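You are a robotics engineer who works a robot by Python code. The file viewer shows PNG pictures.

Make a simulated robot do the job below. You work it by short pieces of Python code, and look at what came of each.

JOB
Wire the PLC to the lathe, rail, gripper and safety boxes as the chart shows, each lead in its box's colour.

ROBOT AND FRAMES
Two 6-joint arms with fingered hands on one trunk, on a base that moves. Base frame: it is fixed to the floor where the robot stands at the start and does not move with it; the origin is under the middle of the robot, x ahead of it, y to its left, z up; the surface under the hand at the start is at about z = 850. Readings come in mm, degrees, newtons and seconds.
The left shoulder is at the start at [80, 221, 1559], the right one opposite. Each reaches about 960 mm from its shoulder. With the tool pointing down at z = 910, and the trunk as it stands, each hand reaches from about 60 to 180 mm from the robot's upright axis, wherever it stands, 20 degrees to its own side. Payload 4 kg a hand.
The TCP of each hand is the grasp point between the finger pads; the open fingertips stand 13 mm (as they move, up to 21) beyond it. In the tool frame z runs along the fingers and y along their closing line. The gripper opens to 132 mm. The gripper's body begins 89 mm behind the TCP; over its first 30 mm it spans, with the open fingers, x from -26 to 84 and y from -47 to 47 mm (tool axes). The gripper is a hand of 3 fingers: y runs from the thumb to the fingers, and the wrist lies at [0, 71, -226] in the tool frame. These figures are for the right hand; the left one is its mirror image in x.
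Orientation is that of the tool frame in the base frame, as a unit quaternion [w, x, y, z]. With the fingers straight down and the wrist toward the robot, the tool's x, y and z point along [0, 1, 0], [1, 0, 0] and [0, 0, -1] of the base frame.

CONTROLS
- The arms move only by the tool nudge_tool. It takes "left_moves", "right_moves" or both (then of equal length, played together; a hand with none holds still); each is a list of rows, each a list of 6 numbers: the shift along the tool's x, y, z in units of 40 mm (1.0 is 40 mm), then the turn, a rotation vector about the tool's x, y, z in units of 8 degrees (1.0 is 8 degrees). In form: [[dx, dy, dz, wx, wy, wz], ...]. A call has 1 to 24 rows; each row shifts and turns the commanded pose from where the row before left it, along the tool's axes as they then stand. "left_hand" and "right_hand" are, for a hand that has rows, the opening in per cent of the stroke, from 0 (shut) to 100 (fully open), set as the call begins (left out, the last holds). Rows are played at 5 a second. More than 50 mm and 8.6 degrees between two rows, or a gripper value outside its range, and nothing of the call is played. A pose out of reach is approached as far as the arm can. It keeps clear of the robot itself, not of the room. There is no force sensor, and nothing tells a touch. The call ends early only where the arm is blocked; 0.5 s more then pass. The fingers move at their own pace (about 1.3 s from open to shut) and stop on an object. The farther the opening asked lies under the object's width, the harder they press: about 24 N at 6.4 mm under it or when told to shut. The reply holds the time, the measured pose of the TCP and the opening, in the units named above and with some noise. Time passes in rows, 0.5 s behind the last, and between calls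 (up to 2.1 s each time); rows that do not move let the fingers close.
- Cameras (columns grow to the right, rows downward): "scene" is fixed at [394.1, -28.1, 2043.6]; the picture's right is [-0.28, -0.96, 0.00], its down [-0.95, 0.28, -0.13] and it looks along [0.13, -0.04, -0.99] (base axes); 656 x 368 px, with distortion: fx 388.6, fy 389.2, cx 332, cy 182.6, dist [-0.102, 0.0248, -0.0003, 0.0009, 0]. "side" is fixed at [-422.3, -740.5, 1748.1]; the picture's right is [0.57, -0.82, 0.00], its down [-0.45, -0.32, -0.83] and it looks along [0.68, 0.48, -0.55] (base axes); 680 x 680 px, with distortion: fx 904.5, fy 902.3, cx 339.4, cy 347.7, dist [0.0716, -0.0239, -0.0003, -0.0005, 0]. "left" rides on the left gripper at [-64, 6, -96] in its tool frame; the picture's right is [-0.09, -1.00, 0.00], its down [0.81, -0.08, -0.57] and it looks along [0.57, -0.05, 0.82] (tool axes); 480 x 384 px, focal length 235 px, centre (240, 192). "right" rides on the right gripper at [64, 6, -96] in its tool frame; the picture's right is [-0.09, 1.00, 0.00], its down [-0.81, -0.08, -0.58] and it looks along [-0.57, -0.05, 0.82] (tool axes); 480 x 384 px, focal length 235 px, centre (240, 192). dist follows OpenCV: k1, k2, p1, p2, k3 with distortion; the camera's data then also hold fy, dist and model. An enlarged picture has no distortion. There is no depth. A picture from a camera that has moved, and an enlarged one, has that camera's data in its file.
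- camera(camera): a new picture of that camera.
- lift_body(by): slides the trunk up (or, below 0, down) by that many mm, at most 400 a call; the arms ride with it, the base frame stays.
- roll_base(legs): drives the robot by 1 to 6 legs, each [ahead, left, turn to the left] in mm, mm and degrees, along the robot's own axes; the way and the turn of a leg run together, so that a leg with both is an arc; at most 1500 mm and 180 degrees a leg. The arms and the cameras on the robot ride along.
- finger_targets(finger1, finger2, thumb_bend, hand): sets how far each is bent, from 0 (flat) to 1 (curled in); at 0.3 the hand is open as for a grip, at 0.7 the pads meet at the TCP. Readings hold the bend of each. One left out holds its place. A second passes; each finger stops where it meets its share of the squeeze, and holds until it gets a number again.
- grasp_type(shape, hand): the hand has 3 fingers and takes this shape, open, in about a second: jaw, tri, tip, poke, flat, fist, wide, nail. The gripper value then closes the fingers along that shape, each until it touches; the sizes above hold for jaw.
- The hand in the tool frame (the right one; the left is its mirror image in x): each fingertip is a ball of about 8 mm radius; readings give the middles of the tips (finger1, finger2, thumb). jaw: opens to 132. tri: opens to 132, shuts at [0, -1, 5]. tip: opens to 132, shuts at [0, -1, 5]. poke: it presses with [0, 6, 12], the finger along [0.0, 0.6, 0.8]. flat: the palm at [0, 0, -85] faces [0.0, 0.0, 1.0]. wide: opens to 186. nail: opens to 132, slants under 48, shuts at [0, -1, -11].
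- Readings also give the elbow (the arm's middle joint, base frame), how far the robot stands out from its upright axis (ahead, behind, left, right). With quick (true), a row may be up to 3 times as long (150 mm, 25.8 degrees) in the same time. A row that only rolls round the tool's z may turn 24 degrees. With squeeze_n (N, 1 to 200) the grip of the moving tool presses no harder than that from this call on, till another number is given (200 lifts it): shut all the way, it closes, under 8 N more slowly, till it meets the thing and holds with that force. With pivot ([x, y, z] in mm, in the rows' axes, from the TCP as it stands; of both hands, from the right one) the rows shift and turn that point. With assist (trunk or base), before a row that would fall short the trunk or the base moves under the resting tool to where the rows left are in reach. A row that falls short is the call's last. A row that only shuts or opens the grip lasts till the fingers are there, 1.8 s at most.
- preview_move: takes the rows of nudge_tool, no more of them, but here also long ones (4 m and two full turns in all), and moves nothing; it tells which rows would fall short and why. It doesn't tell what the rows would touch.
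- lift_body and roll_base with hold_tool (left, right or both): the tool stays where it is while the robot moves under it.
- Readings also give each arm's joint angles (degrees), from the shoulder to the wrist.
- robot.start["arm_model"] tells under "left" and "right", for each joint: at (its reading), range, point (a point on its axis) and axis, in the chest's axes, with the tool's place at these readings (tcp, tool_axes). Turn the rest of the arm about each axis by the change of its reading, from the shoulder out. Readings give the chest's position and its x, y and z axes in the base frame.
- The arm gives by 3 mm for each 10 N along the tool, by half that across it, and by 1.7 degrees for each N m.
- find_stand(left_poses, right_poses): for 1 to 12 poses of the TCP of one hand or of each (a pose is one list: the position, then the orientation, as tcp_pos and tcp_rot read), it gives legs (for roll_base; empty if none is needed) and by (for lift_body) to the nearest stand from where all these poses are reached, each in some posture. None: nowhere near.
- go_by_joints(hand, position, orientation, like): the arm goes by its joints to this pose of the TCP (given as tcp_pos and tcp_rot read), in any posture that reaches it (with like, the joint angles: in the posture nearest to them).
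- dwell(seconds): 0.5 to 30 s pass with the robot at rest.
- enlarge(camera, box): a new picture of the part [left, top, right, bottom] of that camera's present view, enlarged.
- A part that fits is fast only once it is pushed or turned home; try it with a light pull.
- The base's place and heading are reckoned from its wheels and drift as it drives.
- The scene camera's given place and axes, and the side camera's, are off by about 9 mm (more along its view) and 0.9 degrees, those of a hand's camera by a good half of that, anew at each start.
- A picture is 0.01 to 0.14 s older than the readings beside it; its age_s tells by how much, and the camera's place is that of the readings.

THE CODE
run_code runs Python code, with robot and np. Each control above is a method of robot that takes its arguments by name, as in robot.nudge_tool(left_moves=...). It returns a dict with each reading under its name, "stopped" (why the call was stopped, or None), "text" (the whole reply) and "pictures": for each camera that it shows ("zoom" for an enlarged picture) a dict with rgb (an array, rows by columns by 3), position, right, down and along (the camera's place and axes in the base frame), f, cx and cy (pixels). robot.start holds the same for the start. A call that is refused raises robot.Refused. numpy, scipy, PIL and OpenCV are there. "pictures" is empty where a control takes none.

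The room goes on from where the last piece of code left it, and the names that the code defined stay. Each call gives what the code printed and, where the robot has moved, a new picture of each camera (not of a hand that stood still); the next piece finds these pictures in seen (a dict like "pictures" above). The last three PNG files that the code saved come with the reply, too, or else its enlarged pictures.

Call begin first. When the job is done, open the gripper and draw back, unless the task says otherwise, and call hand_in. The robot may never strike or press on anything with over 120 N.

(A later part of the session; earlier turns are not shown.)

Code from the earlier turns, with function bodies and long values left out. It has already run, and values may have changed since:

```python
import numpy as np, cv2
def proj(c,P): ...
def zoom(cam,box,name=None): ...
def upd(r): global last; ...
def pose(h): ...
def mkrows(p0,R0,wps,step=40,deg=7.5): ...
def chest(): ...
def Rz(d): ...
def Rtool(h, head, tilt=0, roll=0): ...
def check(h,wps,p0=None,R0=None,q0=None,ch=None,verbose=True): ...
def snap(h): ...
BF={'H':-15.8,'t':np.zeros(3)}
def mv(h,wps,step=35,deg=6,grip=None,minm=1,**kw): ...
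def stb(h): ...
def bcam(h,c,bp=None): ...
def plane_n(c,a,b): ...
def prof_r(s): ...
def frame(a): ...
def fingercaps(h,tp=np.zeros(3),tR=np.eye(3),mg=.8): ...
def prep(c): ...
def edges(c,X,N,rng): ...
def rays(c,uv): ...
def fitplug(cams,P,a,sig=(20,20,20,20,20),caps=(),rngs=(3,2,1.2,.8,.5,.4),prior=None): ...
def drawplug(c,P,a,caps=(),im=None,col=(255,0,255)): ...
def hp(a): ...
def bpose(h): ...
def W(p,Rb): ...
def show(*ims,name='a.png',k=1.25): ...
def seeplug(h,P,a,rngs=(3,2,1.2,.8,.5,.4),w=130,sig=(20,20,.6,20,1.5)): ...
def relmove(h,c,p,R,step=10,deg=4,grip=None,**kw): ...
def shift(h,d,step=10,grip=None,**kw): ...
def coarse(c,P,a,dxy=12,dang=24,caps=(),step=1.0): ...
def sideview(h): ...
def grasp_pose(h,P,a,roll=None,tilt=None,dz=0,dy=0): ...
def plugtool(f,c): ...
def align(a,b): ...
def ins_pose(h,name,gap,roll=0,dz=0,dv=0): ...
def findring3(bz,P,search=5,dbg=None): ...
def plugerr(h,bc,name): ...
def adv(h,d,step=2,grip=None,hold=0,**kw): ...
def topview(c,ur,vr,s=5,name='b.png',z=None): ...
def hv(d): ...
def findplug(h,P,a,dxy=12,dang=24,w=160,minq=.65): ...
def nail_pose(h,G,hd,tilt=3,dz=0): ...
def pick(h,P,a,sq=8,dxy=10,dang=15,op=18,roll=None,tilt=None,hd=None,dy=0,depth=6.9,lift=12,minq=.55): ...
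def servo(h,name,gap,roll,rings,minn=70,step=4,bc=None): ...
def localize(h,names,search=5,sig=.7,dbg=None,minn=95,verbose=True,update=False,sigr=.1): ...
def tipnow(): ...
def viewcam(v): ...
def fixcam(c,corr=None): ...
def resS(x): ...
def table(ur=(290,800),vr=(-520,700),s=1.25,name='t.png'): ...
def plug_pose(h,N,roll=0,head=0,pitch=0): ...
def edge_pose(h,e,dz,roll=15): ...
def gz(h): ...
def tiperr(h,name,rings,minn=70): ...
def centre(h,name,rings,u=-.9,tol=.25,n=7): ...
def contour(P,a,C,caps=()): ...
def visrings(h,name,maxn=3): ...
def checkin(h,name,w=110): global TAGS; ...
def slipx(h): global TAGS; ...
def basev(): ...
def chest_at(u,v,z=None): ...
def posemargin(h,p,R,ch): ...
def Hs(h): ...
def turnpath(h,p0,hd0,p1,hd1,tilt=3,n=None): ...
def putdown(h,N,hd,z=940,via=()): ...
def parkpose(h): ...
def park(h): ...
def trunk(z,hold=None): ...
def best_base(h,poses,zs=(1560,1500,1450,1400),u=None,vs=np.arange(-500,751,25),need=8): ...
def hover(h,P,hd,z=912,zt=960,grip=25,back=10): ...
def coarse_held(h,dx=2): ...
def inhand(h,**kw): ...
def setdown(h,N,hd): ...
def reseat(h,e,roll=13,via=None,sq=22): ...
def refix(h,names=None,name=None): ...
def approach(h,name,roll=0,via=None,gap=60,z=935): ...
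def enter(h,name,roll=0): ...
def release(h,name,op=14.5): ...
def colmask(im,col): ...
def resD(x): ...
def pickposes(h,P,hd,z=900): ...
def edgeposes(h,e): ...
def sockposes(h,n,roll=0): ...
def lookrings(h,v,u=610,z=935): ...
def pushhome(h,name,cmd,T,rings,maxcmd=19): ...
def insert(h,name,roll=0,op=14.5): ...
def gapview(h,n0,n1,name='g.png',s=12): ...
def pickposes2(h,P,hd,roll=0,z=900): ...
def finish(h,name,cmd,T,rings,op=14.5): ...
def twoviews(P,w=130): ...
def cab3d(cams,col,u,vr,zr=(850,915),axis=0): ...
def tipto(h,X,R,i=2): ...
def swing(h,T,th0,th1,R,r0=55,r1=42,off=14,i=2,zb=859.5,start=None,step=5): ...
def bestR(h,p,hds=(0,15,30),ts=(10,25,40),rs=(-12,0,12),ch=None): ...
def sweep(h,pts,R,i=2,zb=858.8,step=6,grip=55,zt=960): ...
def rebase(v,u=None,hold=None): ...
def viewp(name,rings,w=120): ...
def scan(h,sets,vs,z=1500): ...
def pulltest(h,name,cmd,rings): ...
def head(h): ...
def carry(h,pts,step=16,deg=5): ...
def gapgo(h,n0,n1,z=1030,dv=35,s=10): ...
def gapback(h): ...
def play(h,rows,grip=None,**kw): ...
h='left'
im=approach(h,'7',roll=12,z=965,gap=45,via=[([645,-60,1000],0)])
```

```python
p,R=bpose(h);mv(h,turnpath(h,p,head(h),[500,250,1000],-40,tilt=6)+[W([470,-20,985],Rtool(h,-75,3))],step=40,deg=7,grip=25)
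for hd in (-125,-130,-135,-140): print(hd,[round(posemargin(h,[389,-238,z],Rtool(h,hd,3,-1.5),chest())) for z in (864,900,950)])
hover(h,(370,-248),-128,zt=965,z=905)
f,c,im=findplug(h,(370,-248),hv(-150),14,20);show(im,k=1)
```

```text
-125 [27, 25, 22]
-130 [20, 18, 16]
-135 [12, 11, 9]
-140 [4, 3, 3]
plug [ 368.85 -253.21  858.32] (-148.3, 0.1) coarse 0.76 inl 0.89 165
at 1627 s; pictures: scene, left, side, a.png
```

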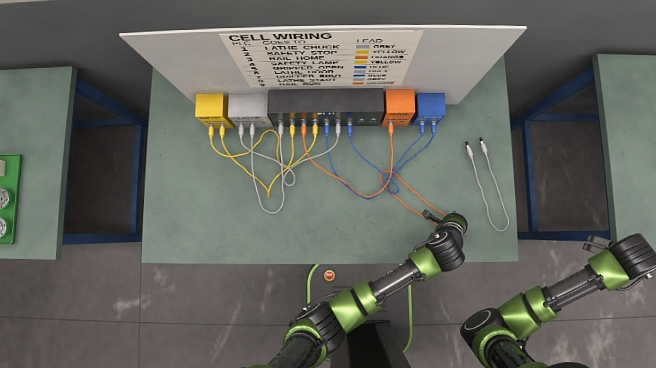

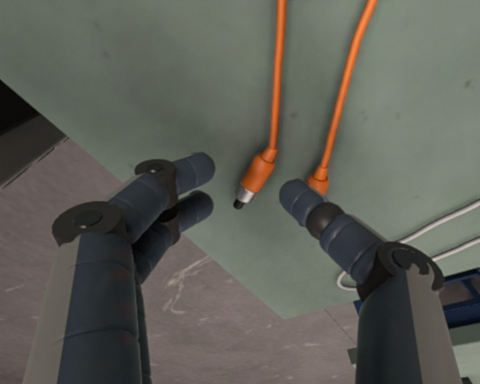

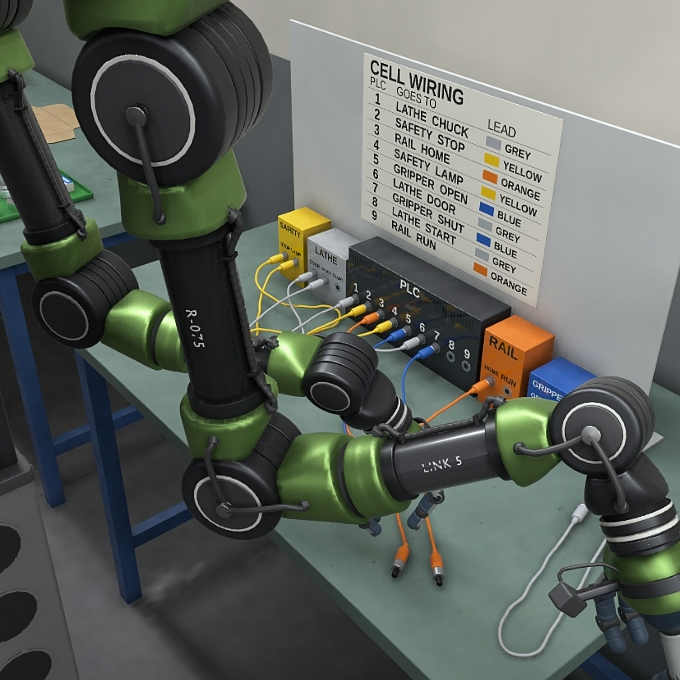

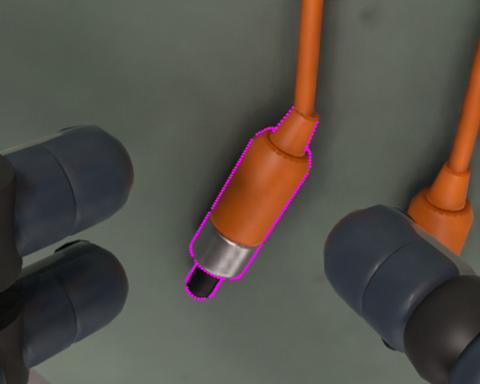

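```python
hover(h,(400,-296),-127,zt=920,z=905)
pick(h,(400,-296),hv(-127),sq=6,op=18,lift=12,dxy=14)
print('gz',gz(h))
mv(h,[W([470,-275,885],Rtool(h,-100,3)),W([530,-265,890],Rtool(h,-65,3))],step=20,deg=6)
rebase(-325,hold='left');stb(h)
im=inhand(h,sx=.3,first=True,dwell=False);print('gz',gz(h))
```

```text
plug [ 401.4  -297.36  857.65] (-128.4, 0.2) coarse 0.75 inl 0.88 165
plug [ 401.92 -298.01  857.4 ] (-128.4, -0.2) coarse 0.82 inl 0.98 161
plug [ 402.44 -296.75  857.66] (-128.3, -0.2) coarse 0.81 inl 0.94 163
 in tool [22.95  0.04  8.36] [0.   0.01 7.11] err [0.46 0.32 0.31]
held: nut [23.24  0.34  8.45] tip [35.22  0.55  9.12] yaw 1.0 pitch 3.2 inl 0.86 112 w 11.4
[[-12.4, 13.3, 5.2], [11.7, 13.4, 4.6], [-0.4, -14.9, 3.8]]
gz 7.14840418603593
unreachable [ 441.32 -394.56  890.  ]
Traceback (most recent call last):
  File "code190", line 4, in <module>
    mv(h,[W([470,-275,885],Rtool(h,-100,3)),W([530,-265,890],Rtool(h,-65,3))],step=20,deg=6)
    ~~^^^^^^^^^^^^^^^^^^^^^^^^^^^^^^^^^^^^^^^^^^^^^^^^^^^^^^^^^^^^^^^^^^^^^^^^^^^^^^^^^^^^^^
  File "code11", line 8, in mv
    if m<minm: check(h,wps);raise Exception('margin')
                            ^^^^^^^^^^^^^^^^^^^^^^^^^
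Exception: margin
at 1634 s; pictures: scene, left, side, a.png
```

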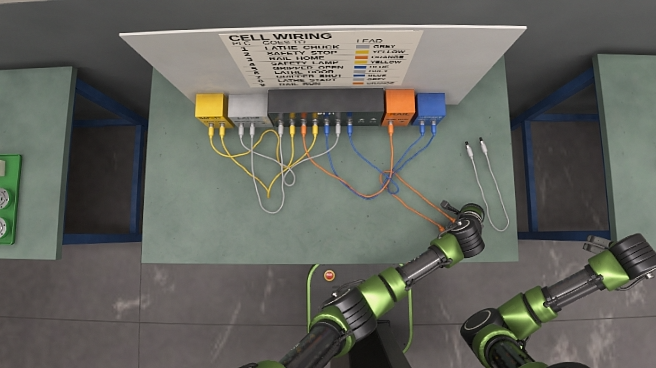

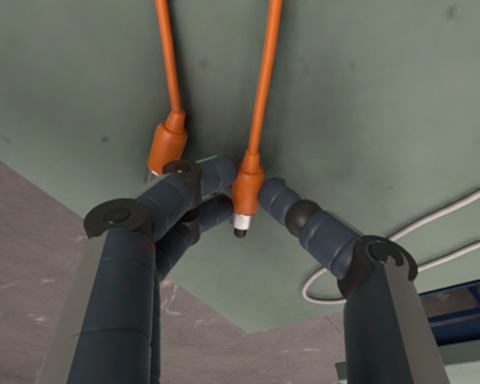

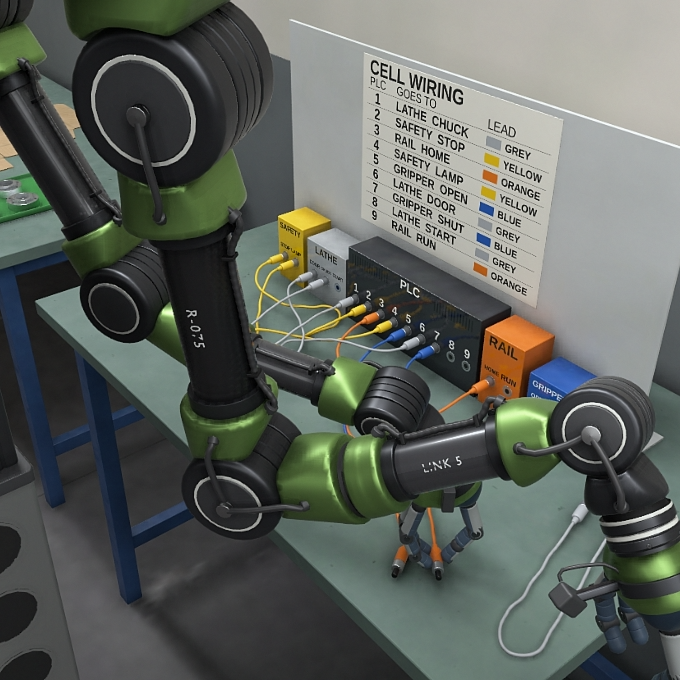

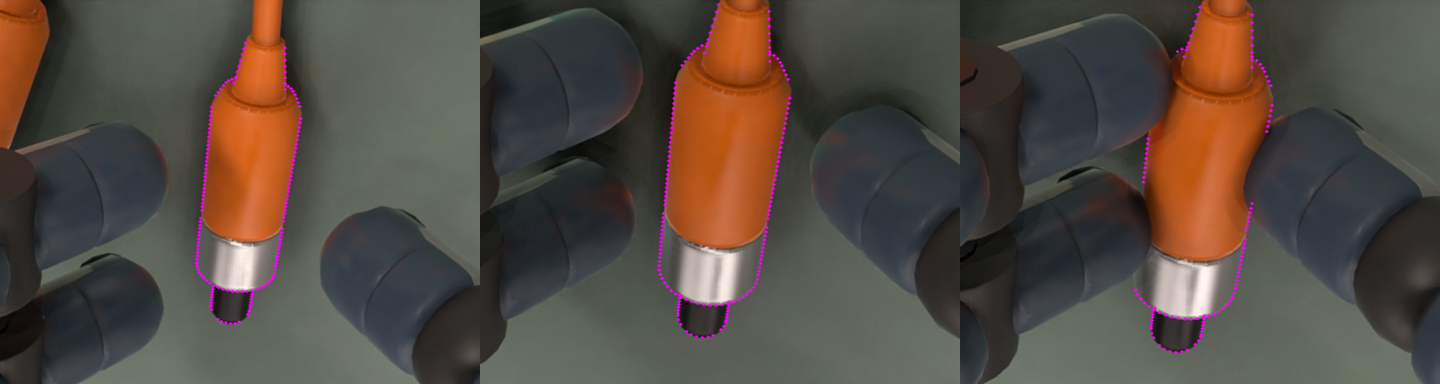

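```python
q=[465,-258,885];print([round(posemargin(h,q,Rtool(h,-75,3),chest_at(50,v,1528))) for v in (-16,-100,-200,-325)])
mv(h,[W(q,Rtool(h,-75,3))],step=20,deg=6)
rebase(-330,hold='left')
mv(h,[W([540,-235,925],Rtool(h,-40,3)),W([620,-135,975],Rtool(h,0,5))],step=22,deg=6)
im=inhand(h,sx=.3,first=True,dwell=False);print('gz',gz(h))
refix(h,['RUN','9','8'])
reseat(h,'RAILR')
```

```text
[27, 44, 46, 46]
base [  50.25 -328.01 1527.6 ] [-42.5, -322.6, -15.8] None
held: nut [23.73 -0.27  8.65] tip [35.72 -0.34  9.21] yaw -0.3 pitch 2.7 inl 0.98 110 w 11.4
gz 7.527995670030239
no rings
Traceback (most recent call last):
  File "code191", line 6, in <module>
    refix(h,['RUN','9','8'])
    ~~~~~^^^^^^^^^^^^^^^^^^^
  File "code71", line 5, in refix
    if d is None: raise Exception('no rings')
                  ^^^^^^^^^^^^^^^^^^^^^^^^^^^
Exception: no rings
at 1647 s; pictures: scene, right, left, side, 3187_zoom.png, 3188_zoom.png, 3189_zoom.png
```

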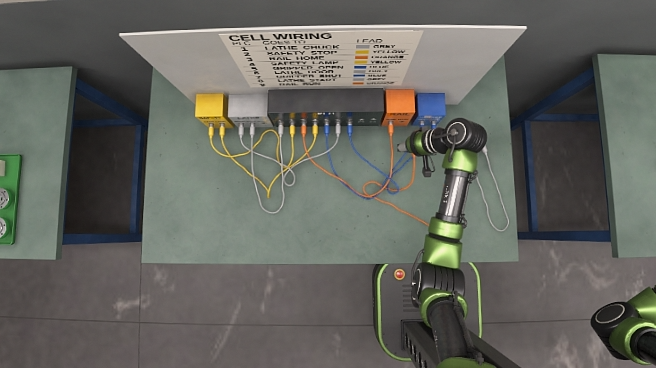

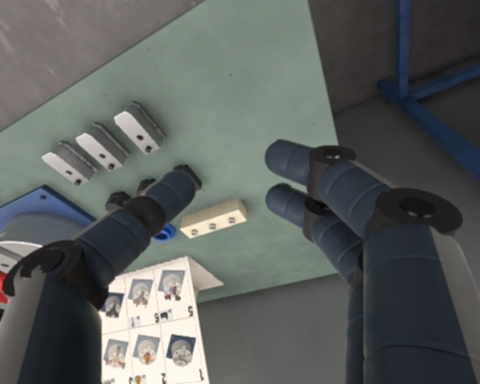

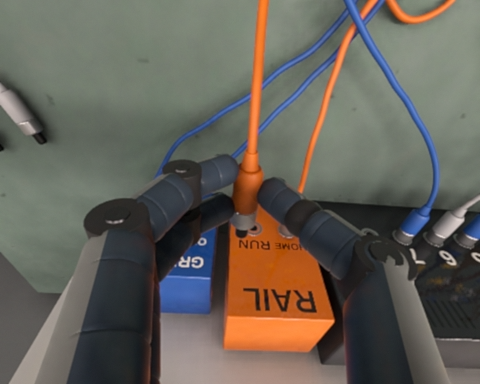

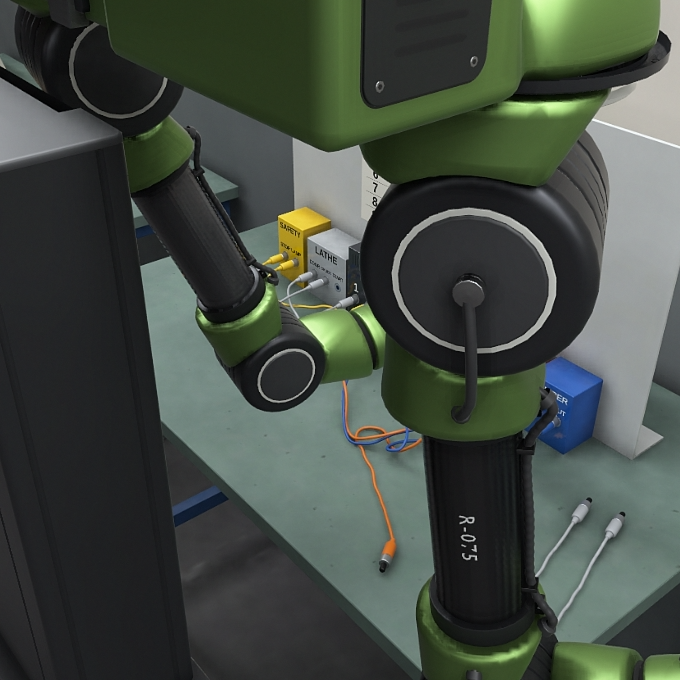

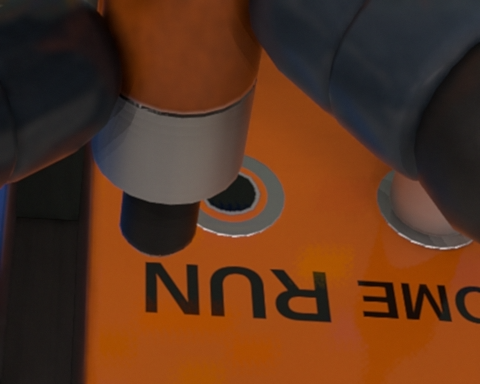

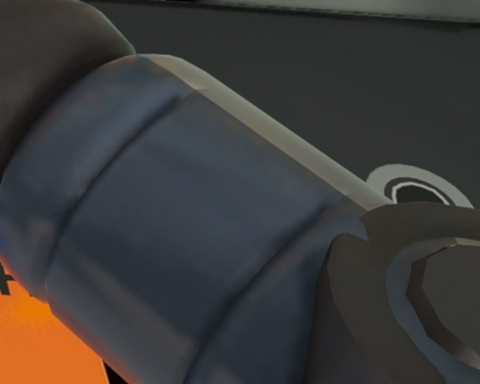

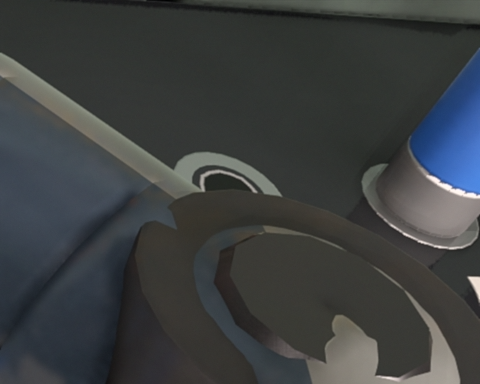

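```python
mv(h,[W([625,-122,950],Rtool(h,0,3))],step=22,deg=6)
refix(h,['RUN'])
reseat(h,'RAILR')
```

```text
rings {'RUN': (9.47, 153)} d [-0.58  2.   -0.05  0.01  0.    0.02] chi 0.14
  frame -15.79 [3.39 2.6  0.05]
held: nut [23.72 -0.33  8.78] tip [35.71 -0.46  9.26] yaw -0.6 pitch 2.3 inl 0.94 113 w 11.2
  push 5 gz 6.09 q 0.93 w 11.3
  push 6 gz 5.67 q 0.93 w 11.0
  push 7 gz 3.12 q 0.97 w 11.0
held: nut [24.08 -0.43  3.44] tip [36.06 -0.89  3.95] yaw -2.2 pitch 2.5 inl 0.97 112 w 10.7
  gz 2.4 [[-12.2, 13.3, 5.9], [11.5, 13.5, 5.4], [-0.1, -12.0, 3.3]]
at 1660 s; pictures: scene, left, side, r.png
```

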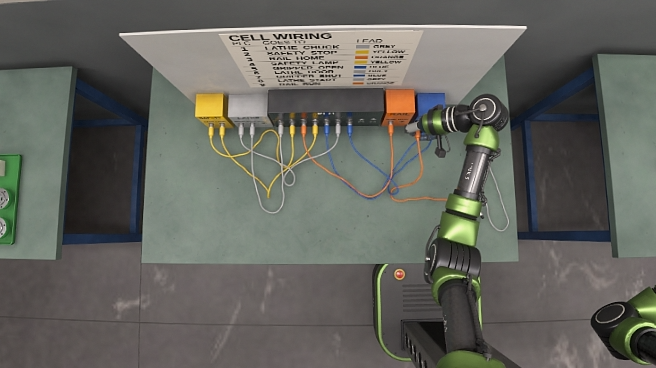

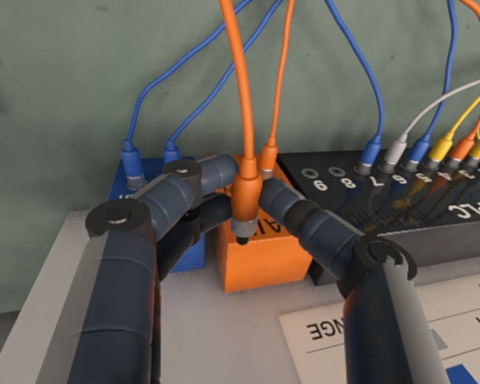

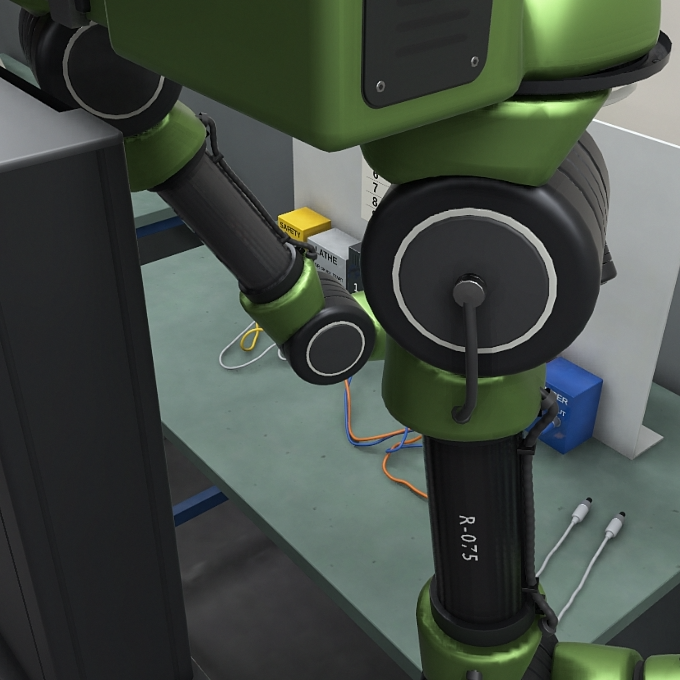

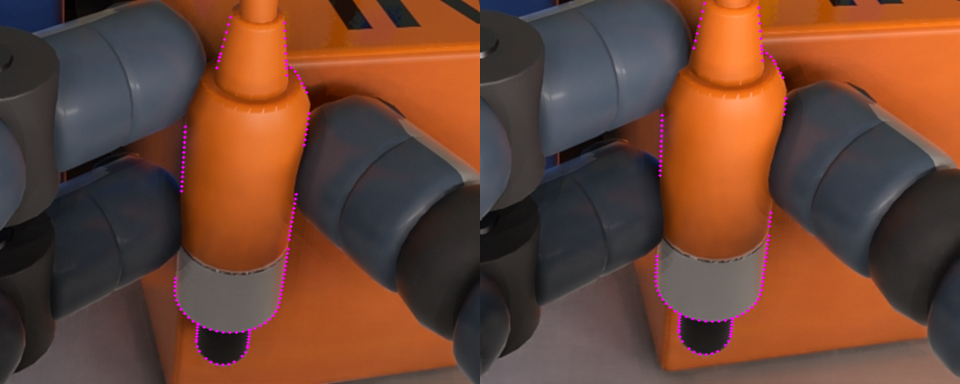

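```python
im=approach(h,'RUN',roll=10,z=965,gap=32)
insert(h,'RUN',roll=10,op=12.5)
park(h);table((330,760),(-480,140),2.2,'b.png')
```

```text
held: nut [24.28 -0.66  3.35] tip [36.26 -1.14  3.86] yaw -2.3 pitch 2.4 inl 0.95 111 w 11.1
  gz 2.32
held: nut [24.3  -0.67  3.39] tip [36.28 -1.14  3.93] yaw -2.3 pitch 2.5 inl 0.97 111 w 11.1
rings {'8': (9.55, 158), 'RUN': (9.52, 155)} d [ 0.32 -1.48 -0.1  -0.03  0.   -0.01] chi 0.66
nut-socket [-26.39   0.15  -0.12] tip-socket [-14.39   0.24  -0.12] axis (0.5, 0.0)
  rings ['8', 'RUN']
  centred [-0.95 -0.17  0.42] n 4 rings 2
  cmd 1.8 tip [ 0.9  -0.72 -0.27]
  cmd 3.3 tip [ 1.25 -0.55 -0.4 ]
  centred [-1.47  0.01  0.96] n 4 rings 2
  cmd 1.3 tip [ 0.38 -0.44  1.04]
  cmd 2.8 tip [ 1.87 -0.18  0.71]
  cmd 5.8 tip [4.19 0.54 0.15] 2
  cmd 8.8 tip [5.64 0.38 0.07] 2
  cmd 11.8 tip [ 7.02  0.44 -0.9 ] 2
  cmd 13.8 tip [10.39  0.2  -0.52] 1
  cmd 15.8 tip [10.95 -0.21 -0.39] 1
  cmd 17.8 tip [11.36  0.09 -1.09] 1
  slip 1.0 q 0.69
  pull: tip [10.3  -0.25  0.5 ] 1
RUN CHECK nut-socket [ 0.69 -0.34  2.18] axis (-1.2, 6.1) inl 0.75 135 rings 1
at 1693 s; pictures: scene, left, side, a.png, b.png
```

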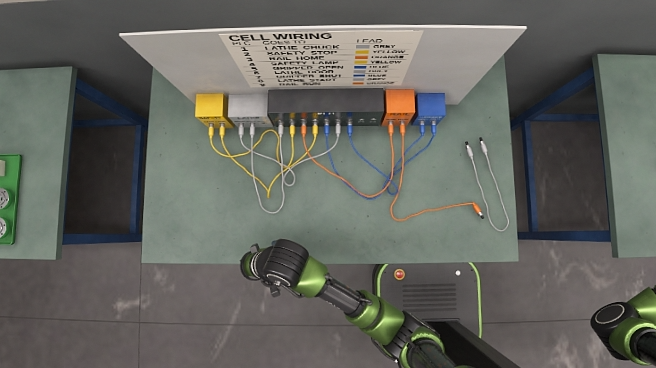

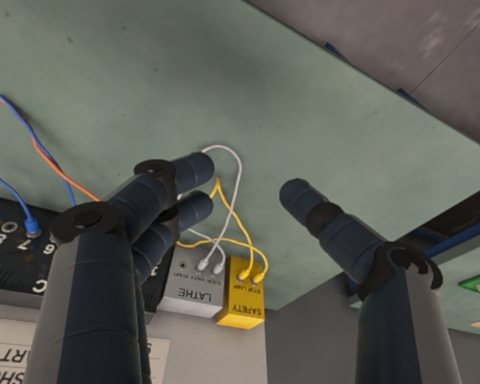

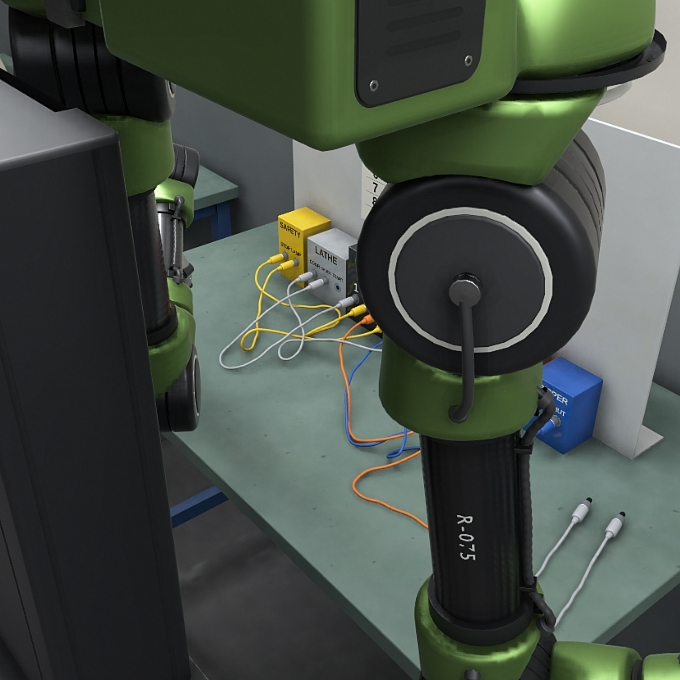

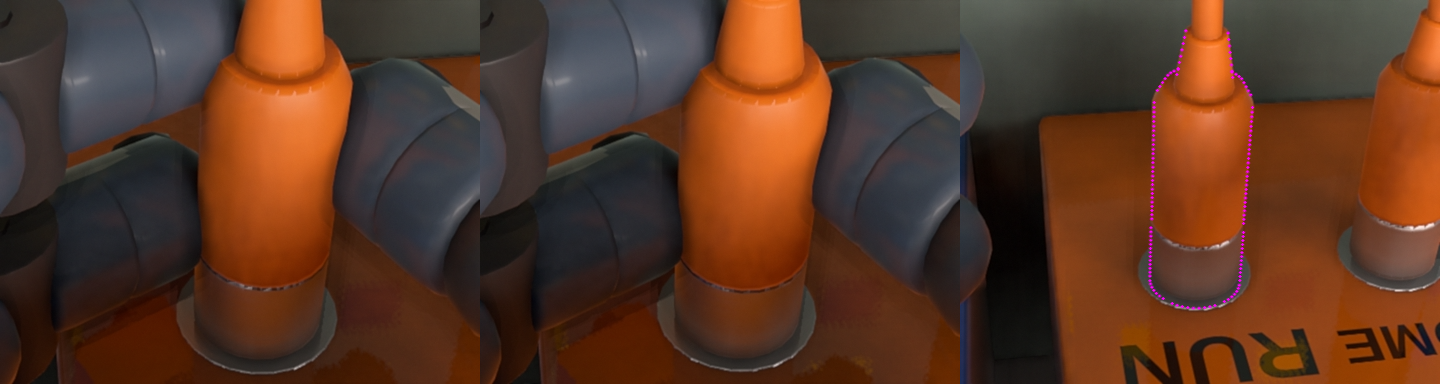

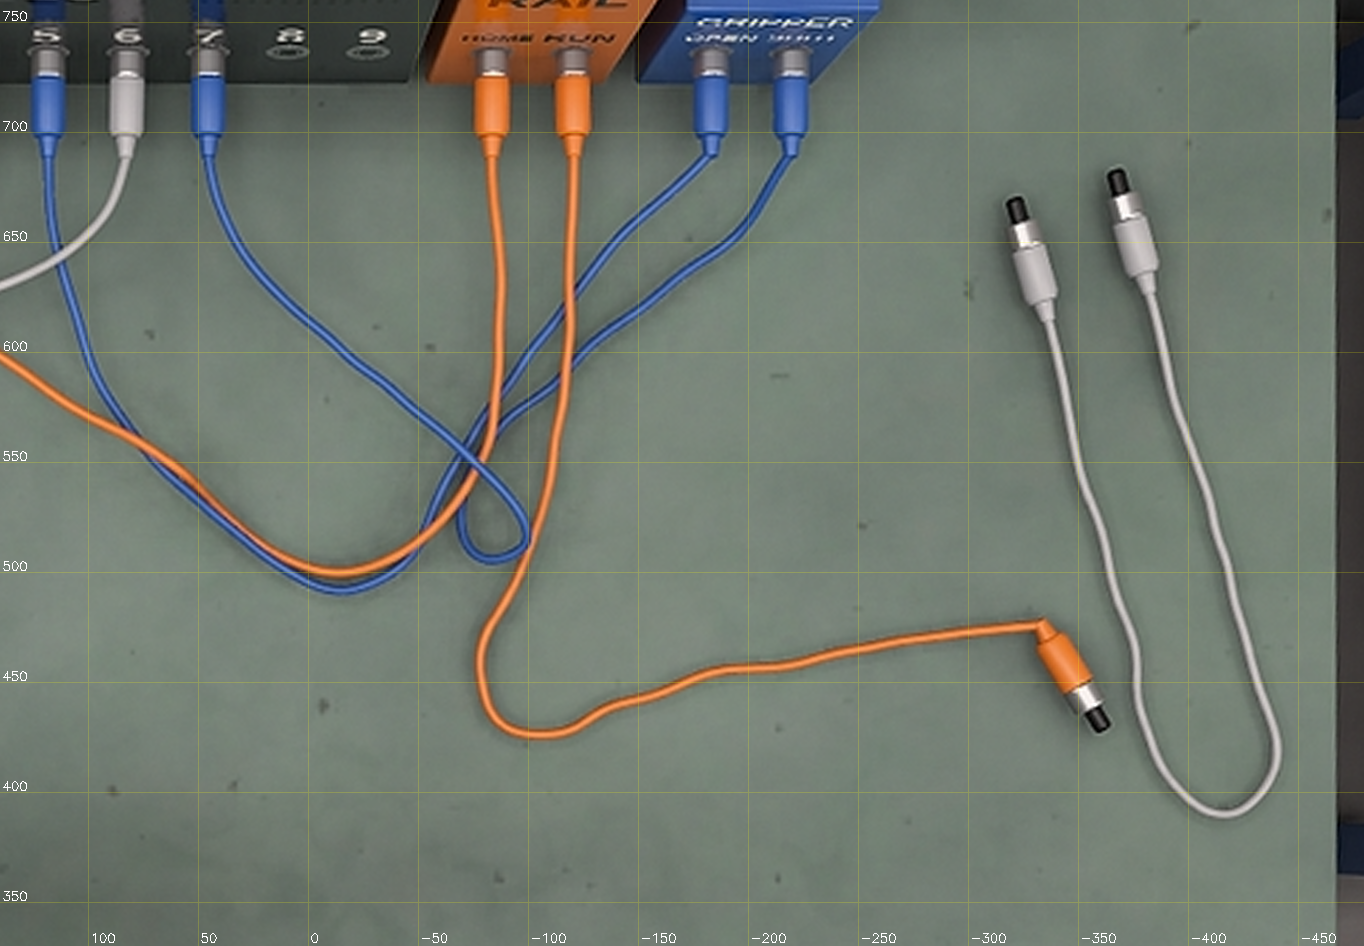

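```python
p,R=bpose(h);print(p,head(h))
path=[([380,200,1000],60),([400,120,985],105),([430,0,975],150),([450,-170,965],185),([455,-335,930],205),([457,-344,900],212)]
wp=[W(q,Rtool(h,a,3)) for q,a in path];check(h,wp)
r=robot.preview_move(left_moves=mkrows(*pose(h),wp,100,25));print(r['text'][:500])
print([round(posemargin(h,q,Rtool(h,a,3),chest())) for q,a in (([457,-344,864],212),([400,-100,930],170),([400,80,915],120),([400,180,900],90),([400,205,880],55),([400,207,865],20))])
```

```text
[ 342.88  267.79 1054.  ] 19.9490612759042
left worst margin (-29.4, 5, array([419.27, -45.71, 980.56])) jump 9.9 end q [-29.82  -4.36   0.    96.08  23.59 -58.62 146.25]
left hand would fall short: row 3, 4, 5, 6, 7, 8, 9, 10, 11 (row 3: joint 5 at its end (1 is at the shoulder); short by 39.0 mm and 21.0 degrees; another posture of the arm reaches the last pose; with assist the robot looks for a place from which the rows are in reach)
left fingertips at the last pose, as now bent (base frame): [[353.0, -426.0, 896.0], [330.0, -433.0, 897.0], [356.0, -478.0, 897.0]]
[29, 3, -19, -3, 19, 43]
at 1693 s; pictures: scene, side
```

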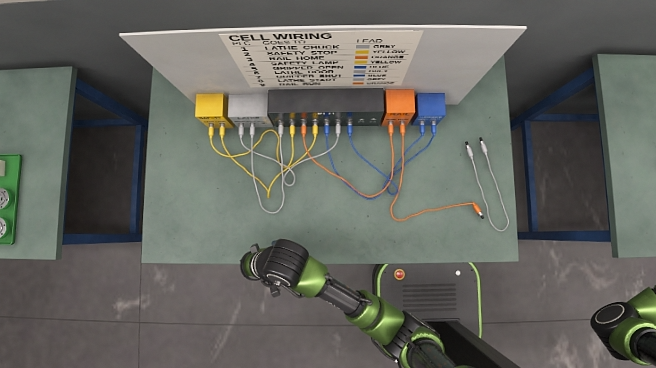

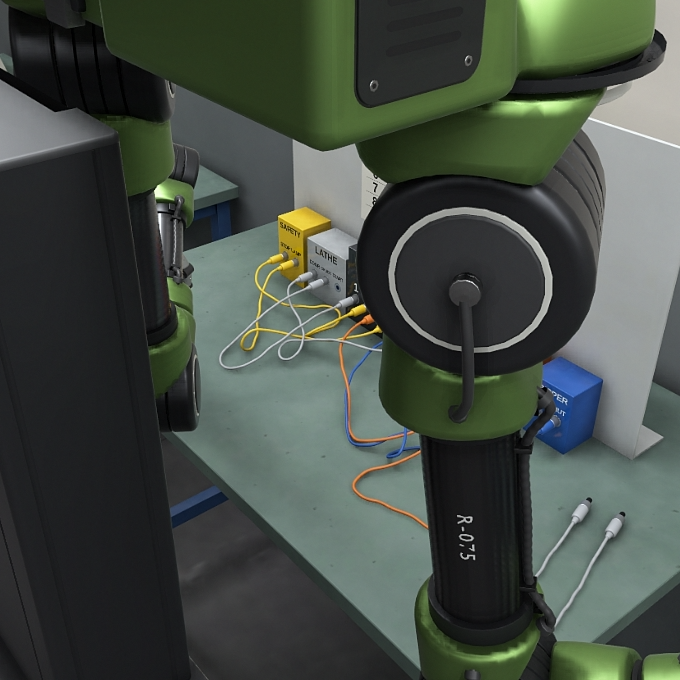

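```python
p,R=bpose(h);mv(h,turnpath(h,p,head(h),[450,-50,1000],-12,tilt=8),step=40,deg=7)
sweep(h,[(452,-106),(440,-20),(418,80),(400,170)],Rtool(h,-12,5,-15),step=6,zt=965)
park(h);table()
```

```text
at 1715 s; pictures: scene, left, side, t.png
```

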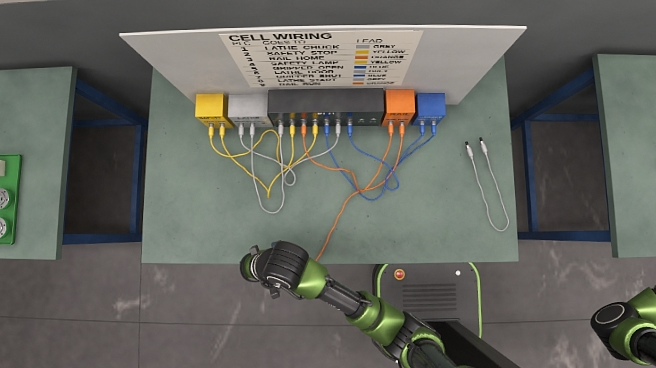

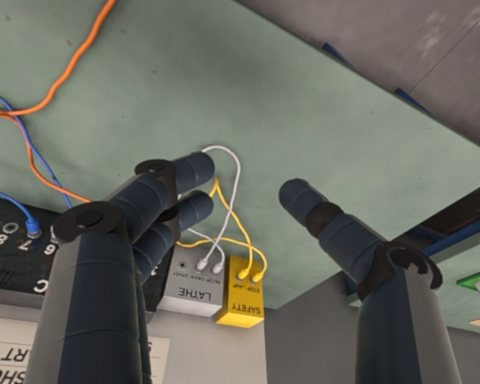

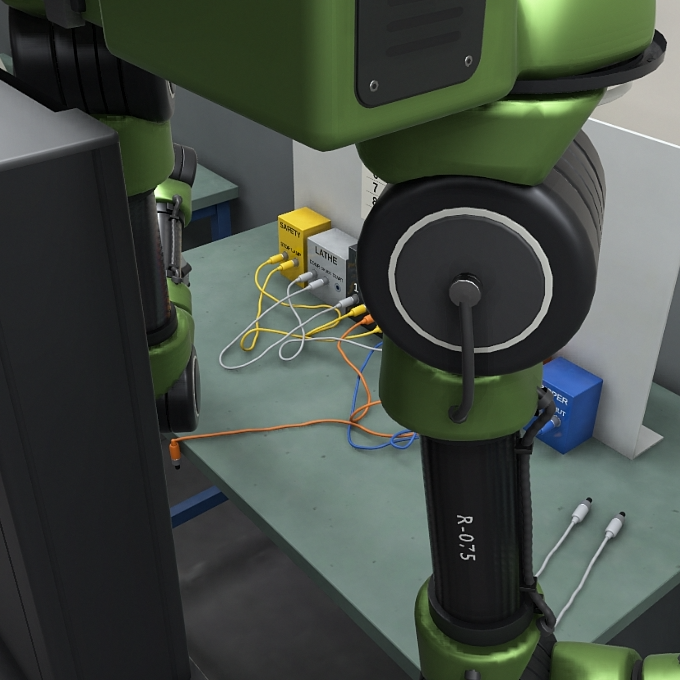

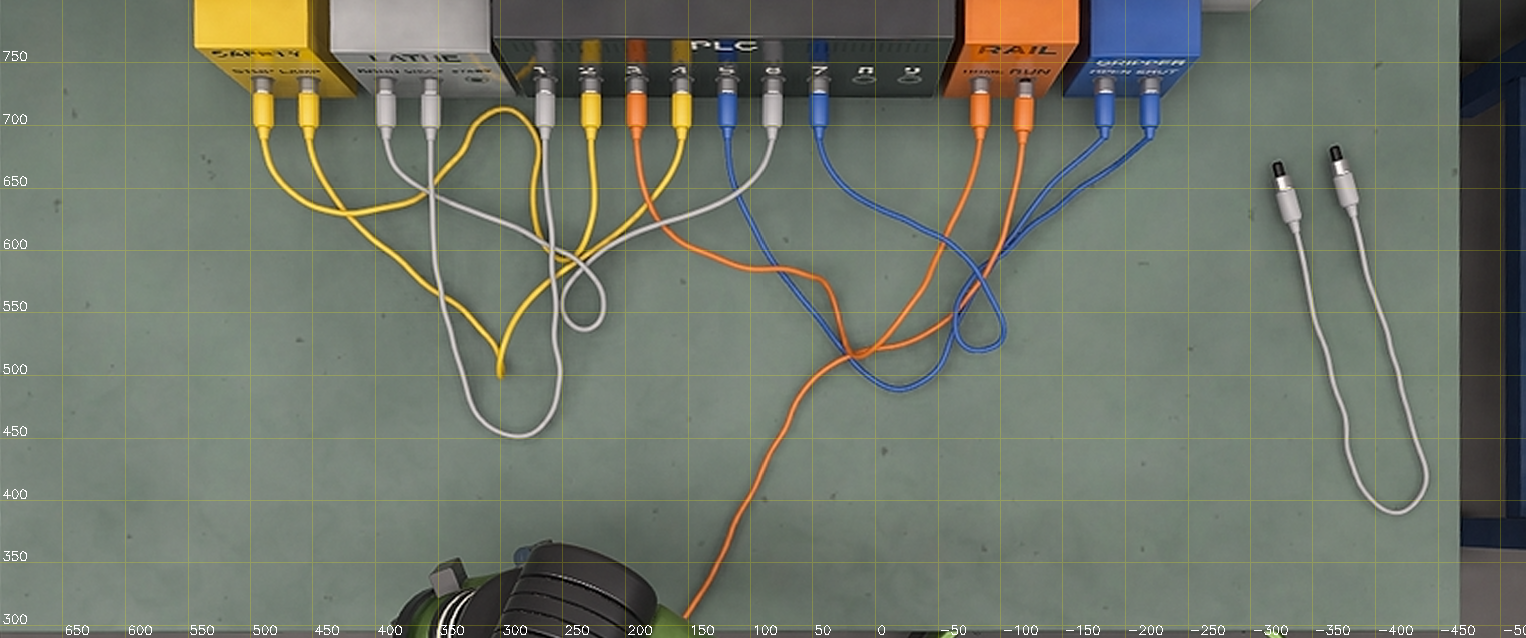

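```python
import inspect
table((230,800),(-480,300),1.3,'t.png')
```

```text
at 1717 s; pictures: t.png
```

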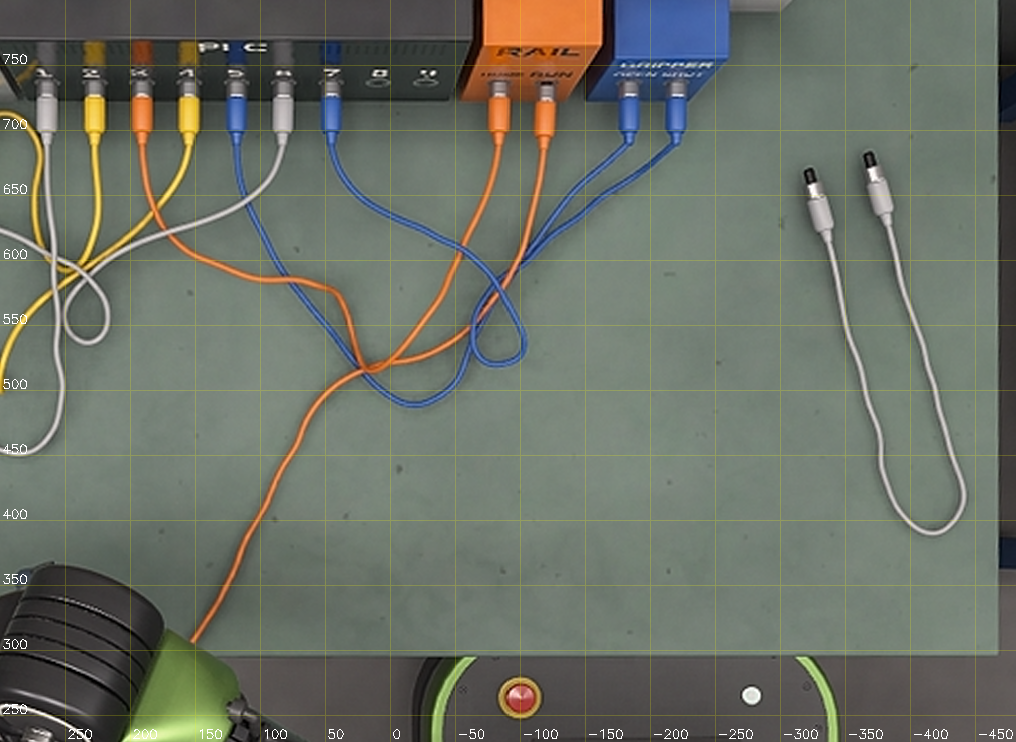

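```python
r=robot.camera(camera='side')
from PIL import Image
Image.fromarray(r['pictures']['side']['rgb']).save('s.png')
```

```text
at 1717 s; pictures: s.png
```

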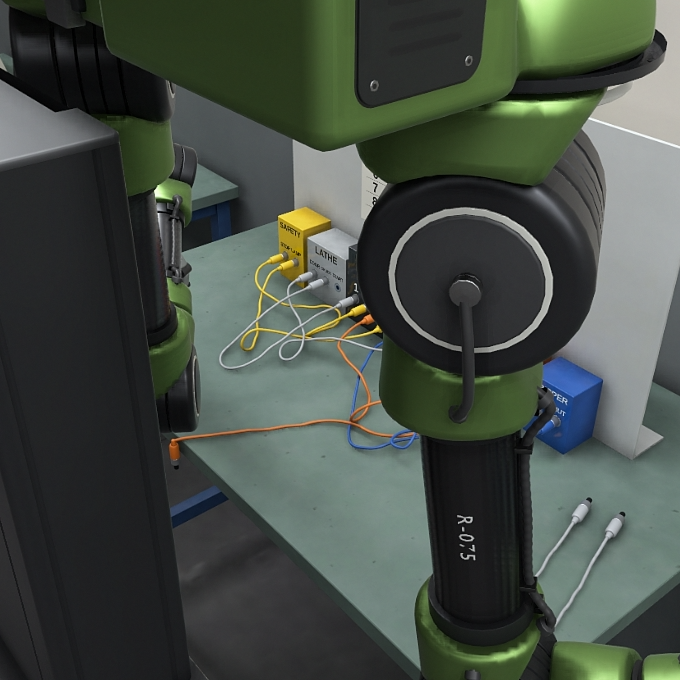

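```python
z=zoom('side',[120,380,260,520]);Image.fromarray(z['rgb']).save('s.png')
print(bpose('left'),bpose('right'),BF)
```

```text
(array([ 341.08,  267.91, 1056.2 ]), array([[ 0.93,  0.34,  0.17],
       [ 0.33, -0.94,  0.06],
       [ 0.18,  0.  , -0.98]])) (array([ 342.45, -913.8 , 1058.7 ]), array([[-0.93,  0.34,  0.16],
       [ 0.34,  0.94, -0.05],
       [-0.16,  0.  , -0.99]])) {'H': -15.787943618663386, 't': array([3.39, 2.6 , 0.  ]), 'moved': False}
at 1717 s; pictures: s.png
```

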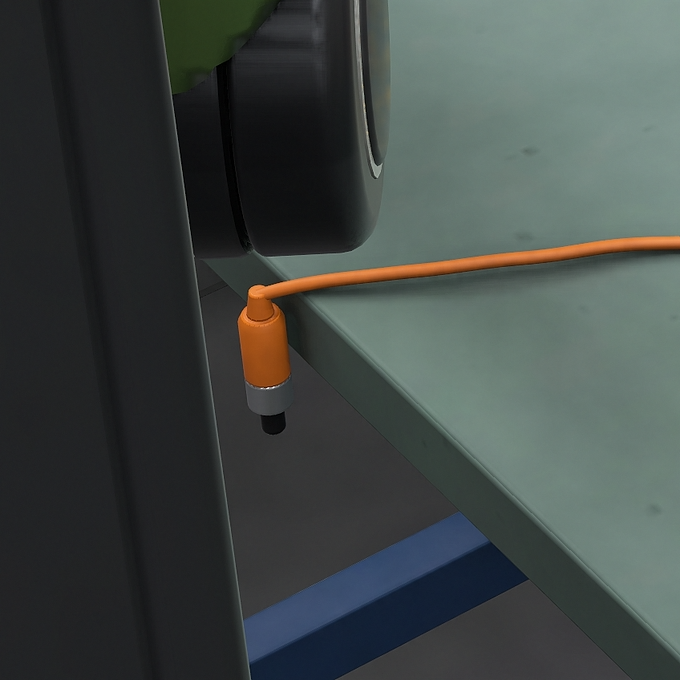

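```python
h='left'
R=Rtool(h,-25,0,0)
wp=[W([310,200,990],Rtool(h,-10,3)),W([285,160,915],R)]
print(check(h,wp+[W([280,160,840],R)]))
mv(h,wp,step=30,deg=6,grip=25)
upd(robot.dwell(seconds=.5))
cA=bcam(h,snap(h));Image.fromarray(cA['rgb']).resize((960,768)).save('a.png');print(cA.keys())
```

```text
left worst margin (3.2, 6, array([321.17,  79.02, 915.  ])) jump 4.1 end q [  56.79  -20.44    0.    100.25   -7.74  -40.49 -167.96]
(3.2, array([  56.79,  -20.44,    0.  ,  100.25,   -7.74,  -40.49, -167.96]))
dict_keys(['rgb', 'f', 'cx', 'cy', 'position', 'right', 'down', 'along', 'tp', 'tR'])
at 1720 s; pictures: scene, left, side, a.png
```

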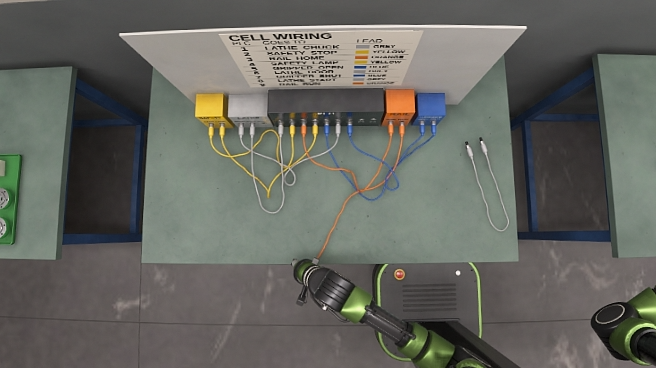

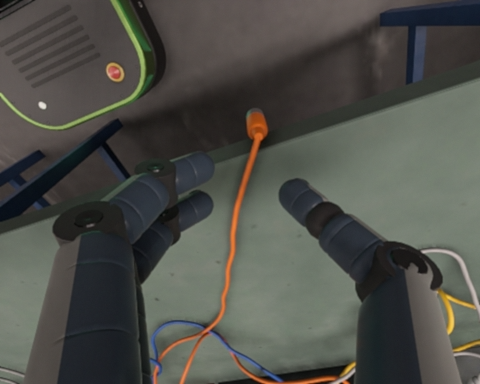

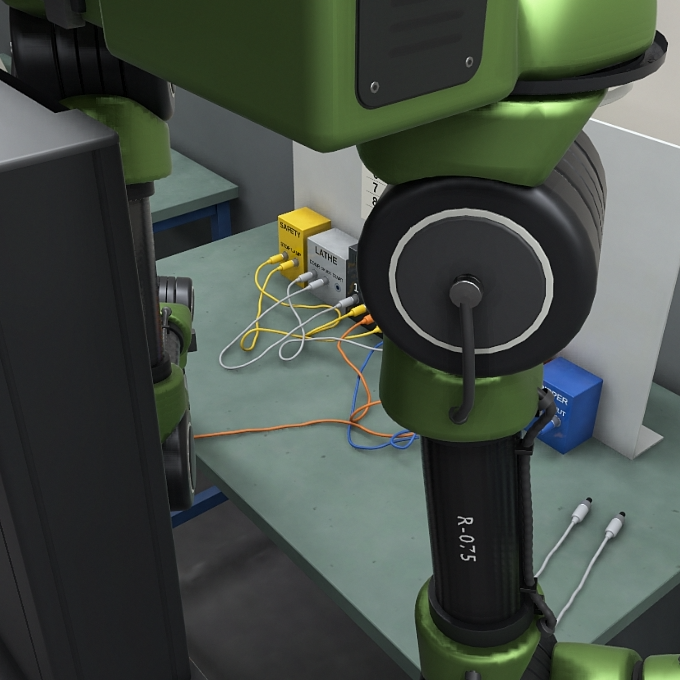

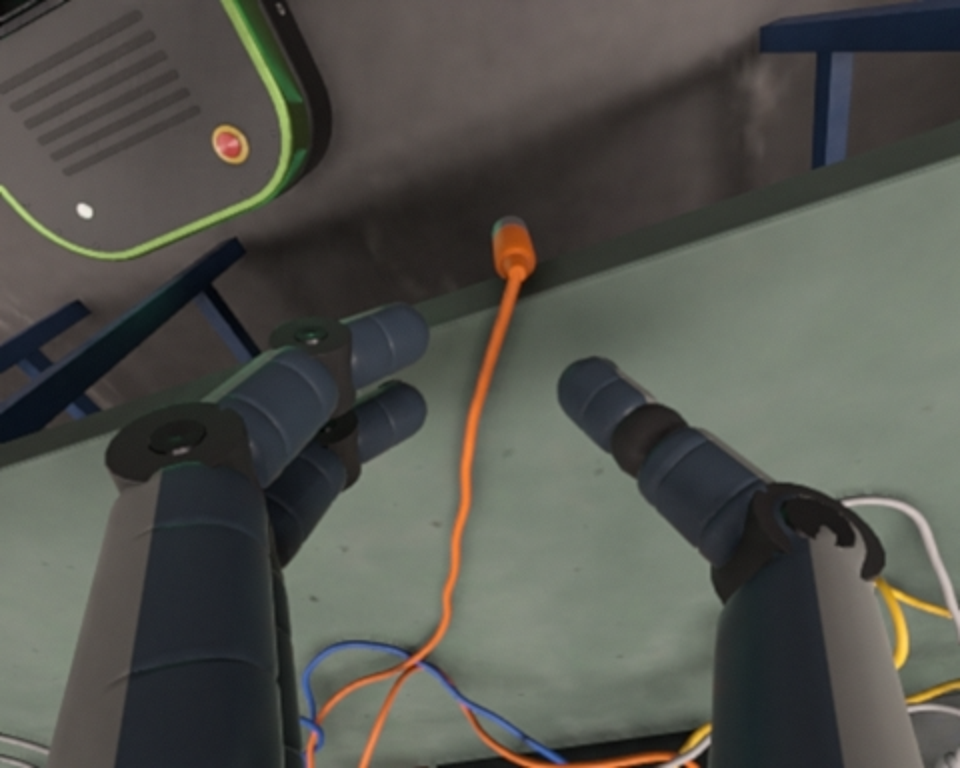

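```python
zA=bcam(h,dict(snap(h)))
def zoomh(h,P,w=90):
    c=bcam(h,snap(h));uv=proj(c,P);box=[uv[0]-w/2,uv[1]-w*.4,uv[0]+w/2,uv[1]+w*.4]
    z=zoom(h,box);d=dict(c);d.update(rgb=z['rgb'],f=z['f'],cx=z['cx'],cy=z['cy']);return d
zA=zoomh(h,[287,160,840]);print(zA['rgb'].shape,zA['f'],zA['cx'],zA['cy'])
mv(h,[W([285,200,895],Rtool(h,-10,0,0))],step=20);upd(robot.dwell(seconds=.5))
zB=zoomh(h,[287,160,840])
Image.fromarray(np.hstack([zA['rgb'],zB['rgb']])).save('a.png')
```

```text
(384, 480, 3) 1253.4 208.0 464.0
at 1722 s; pictures: scene, left, side, a.png
```

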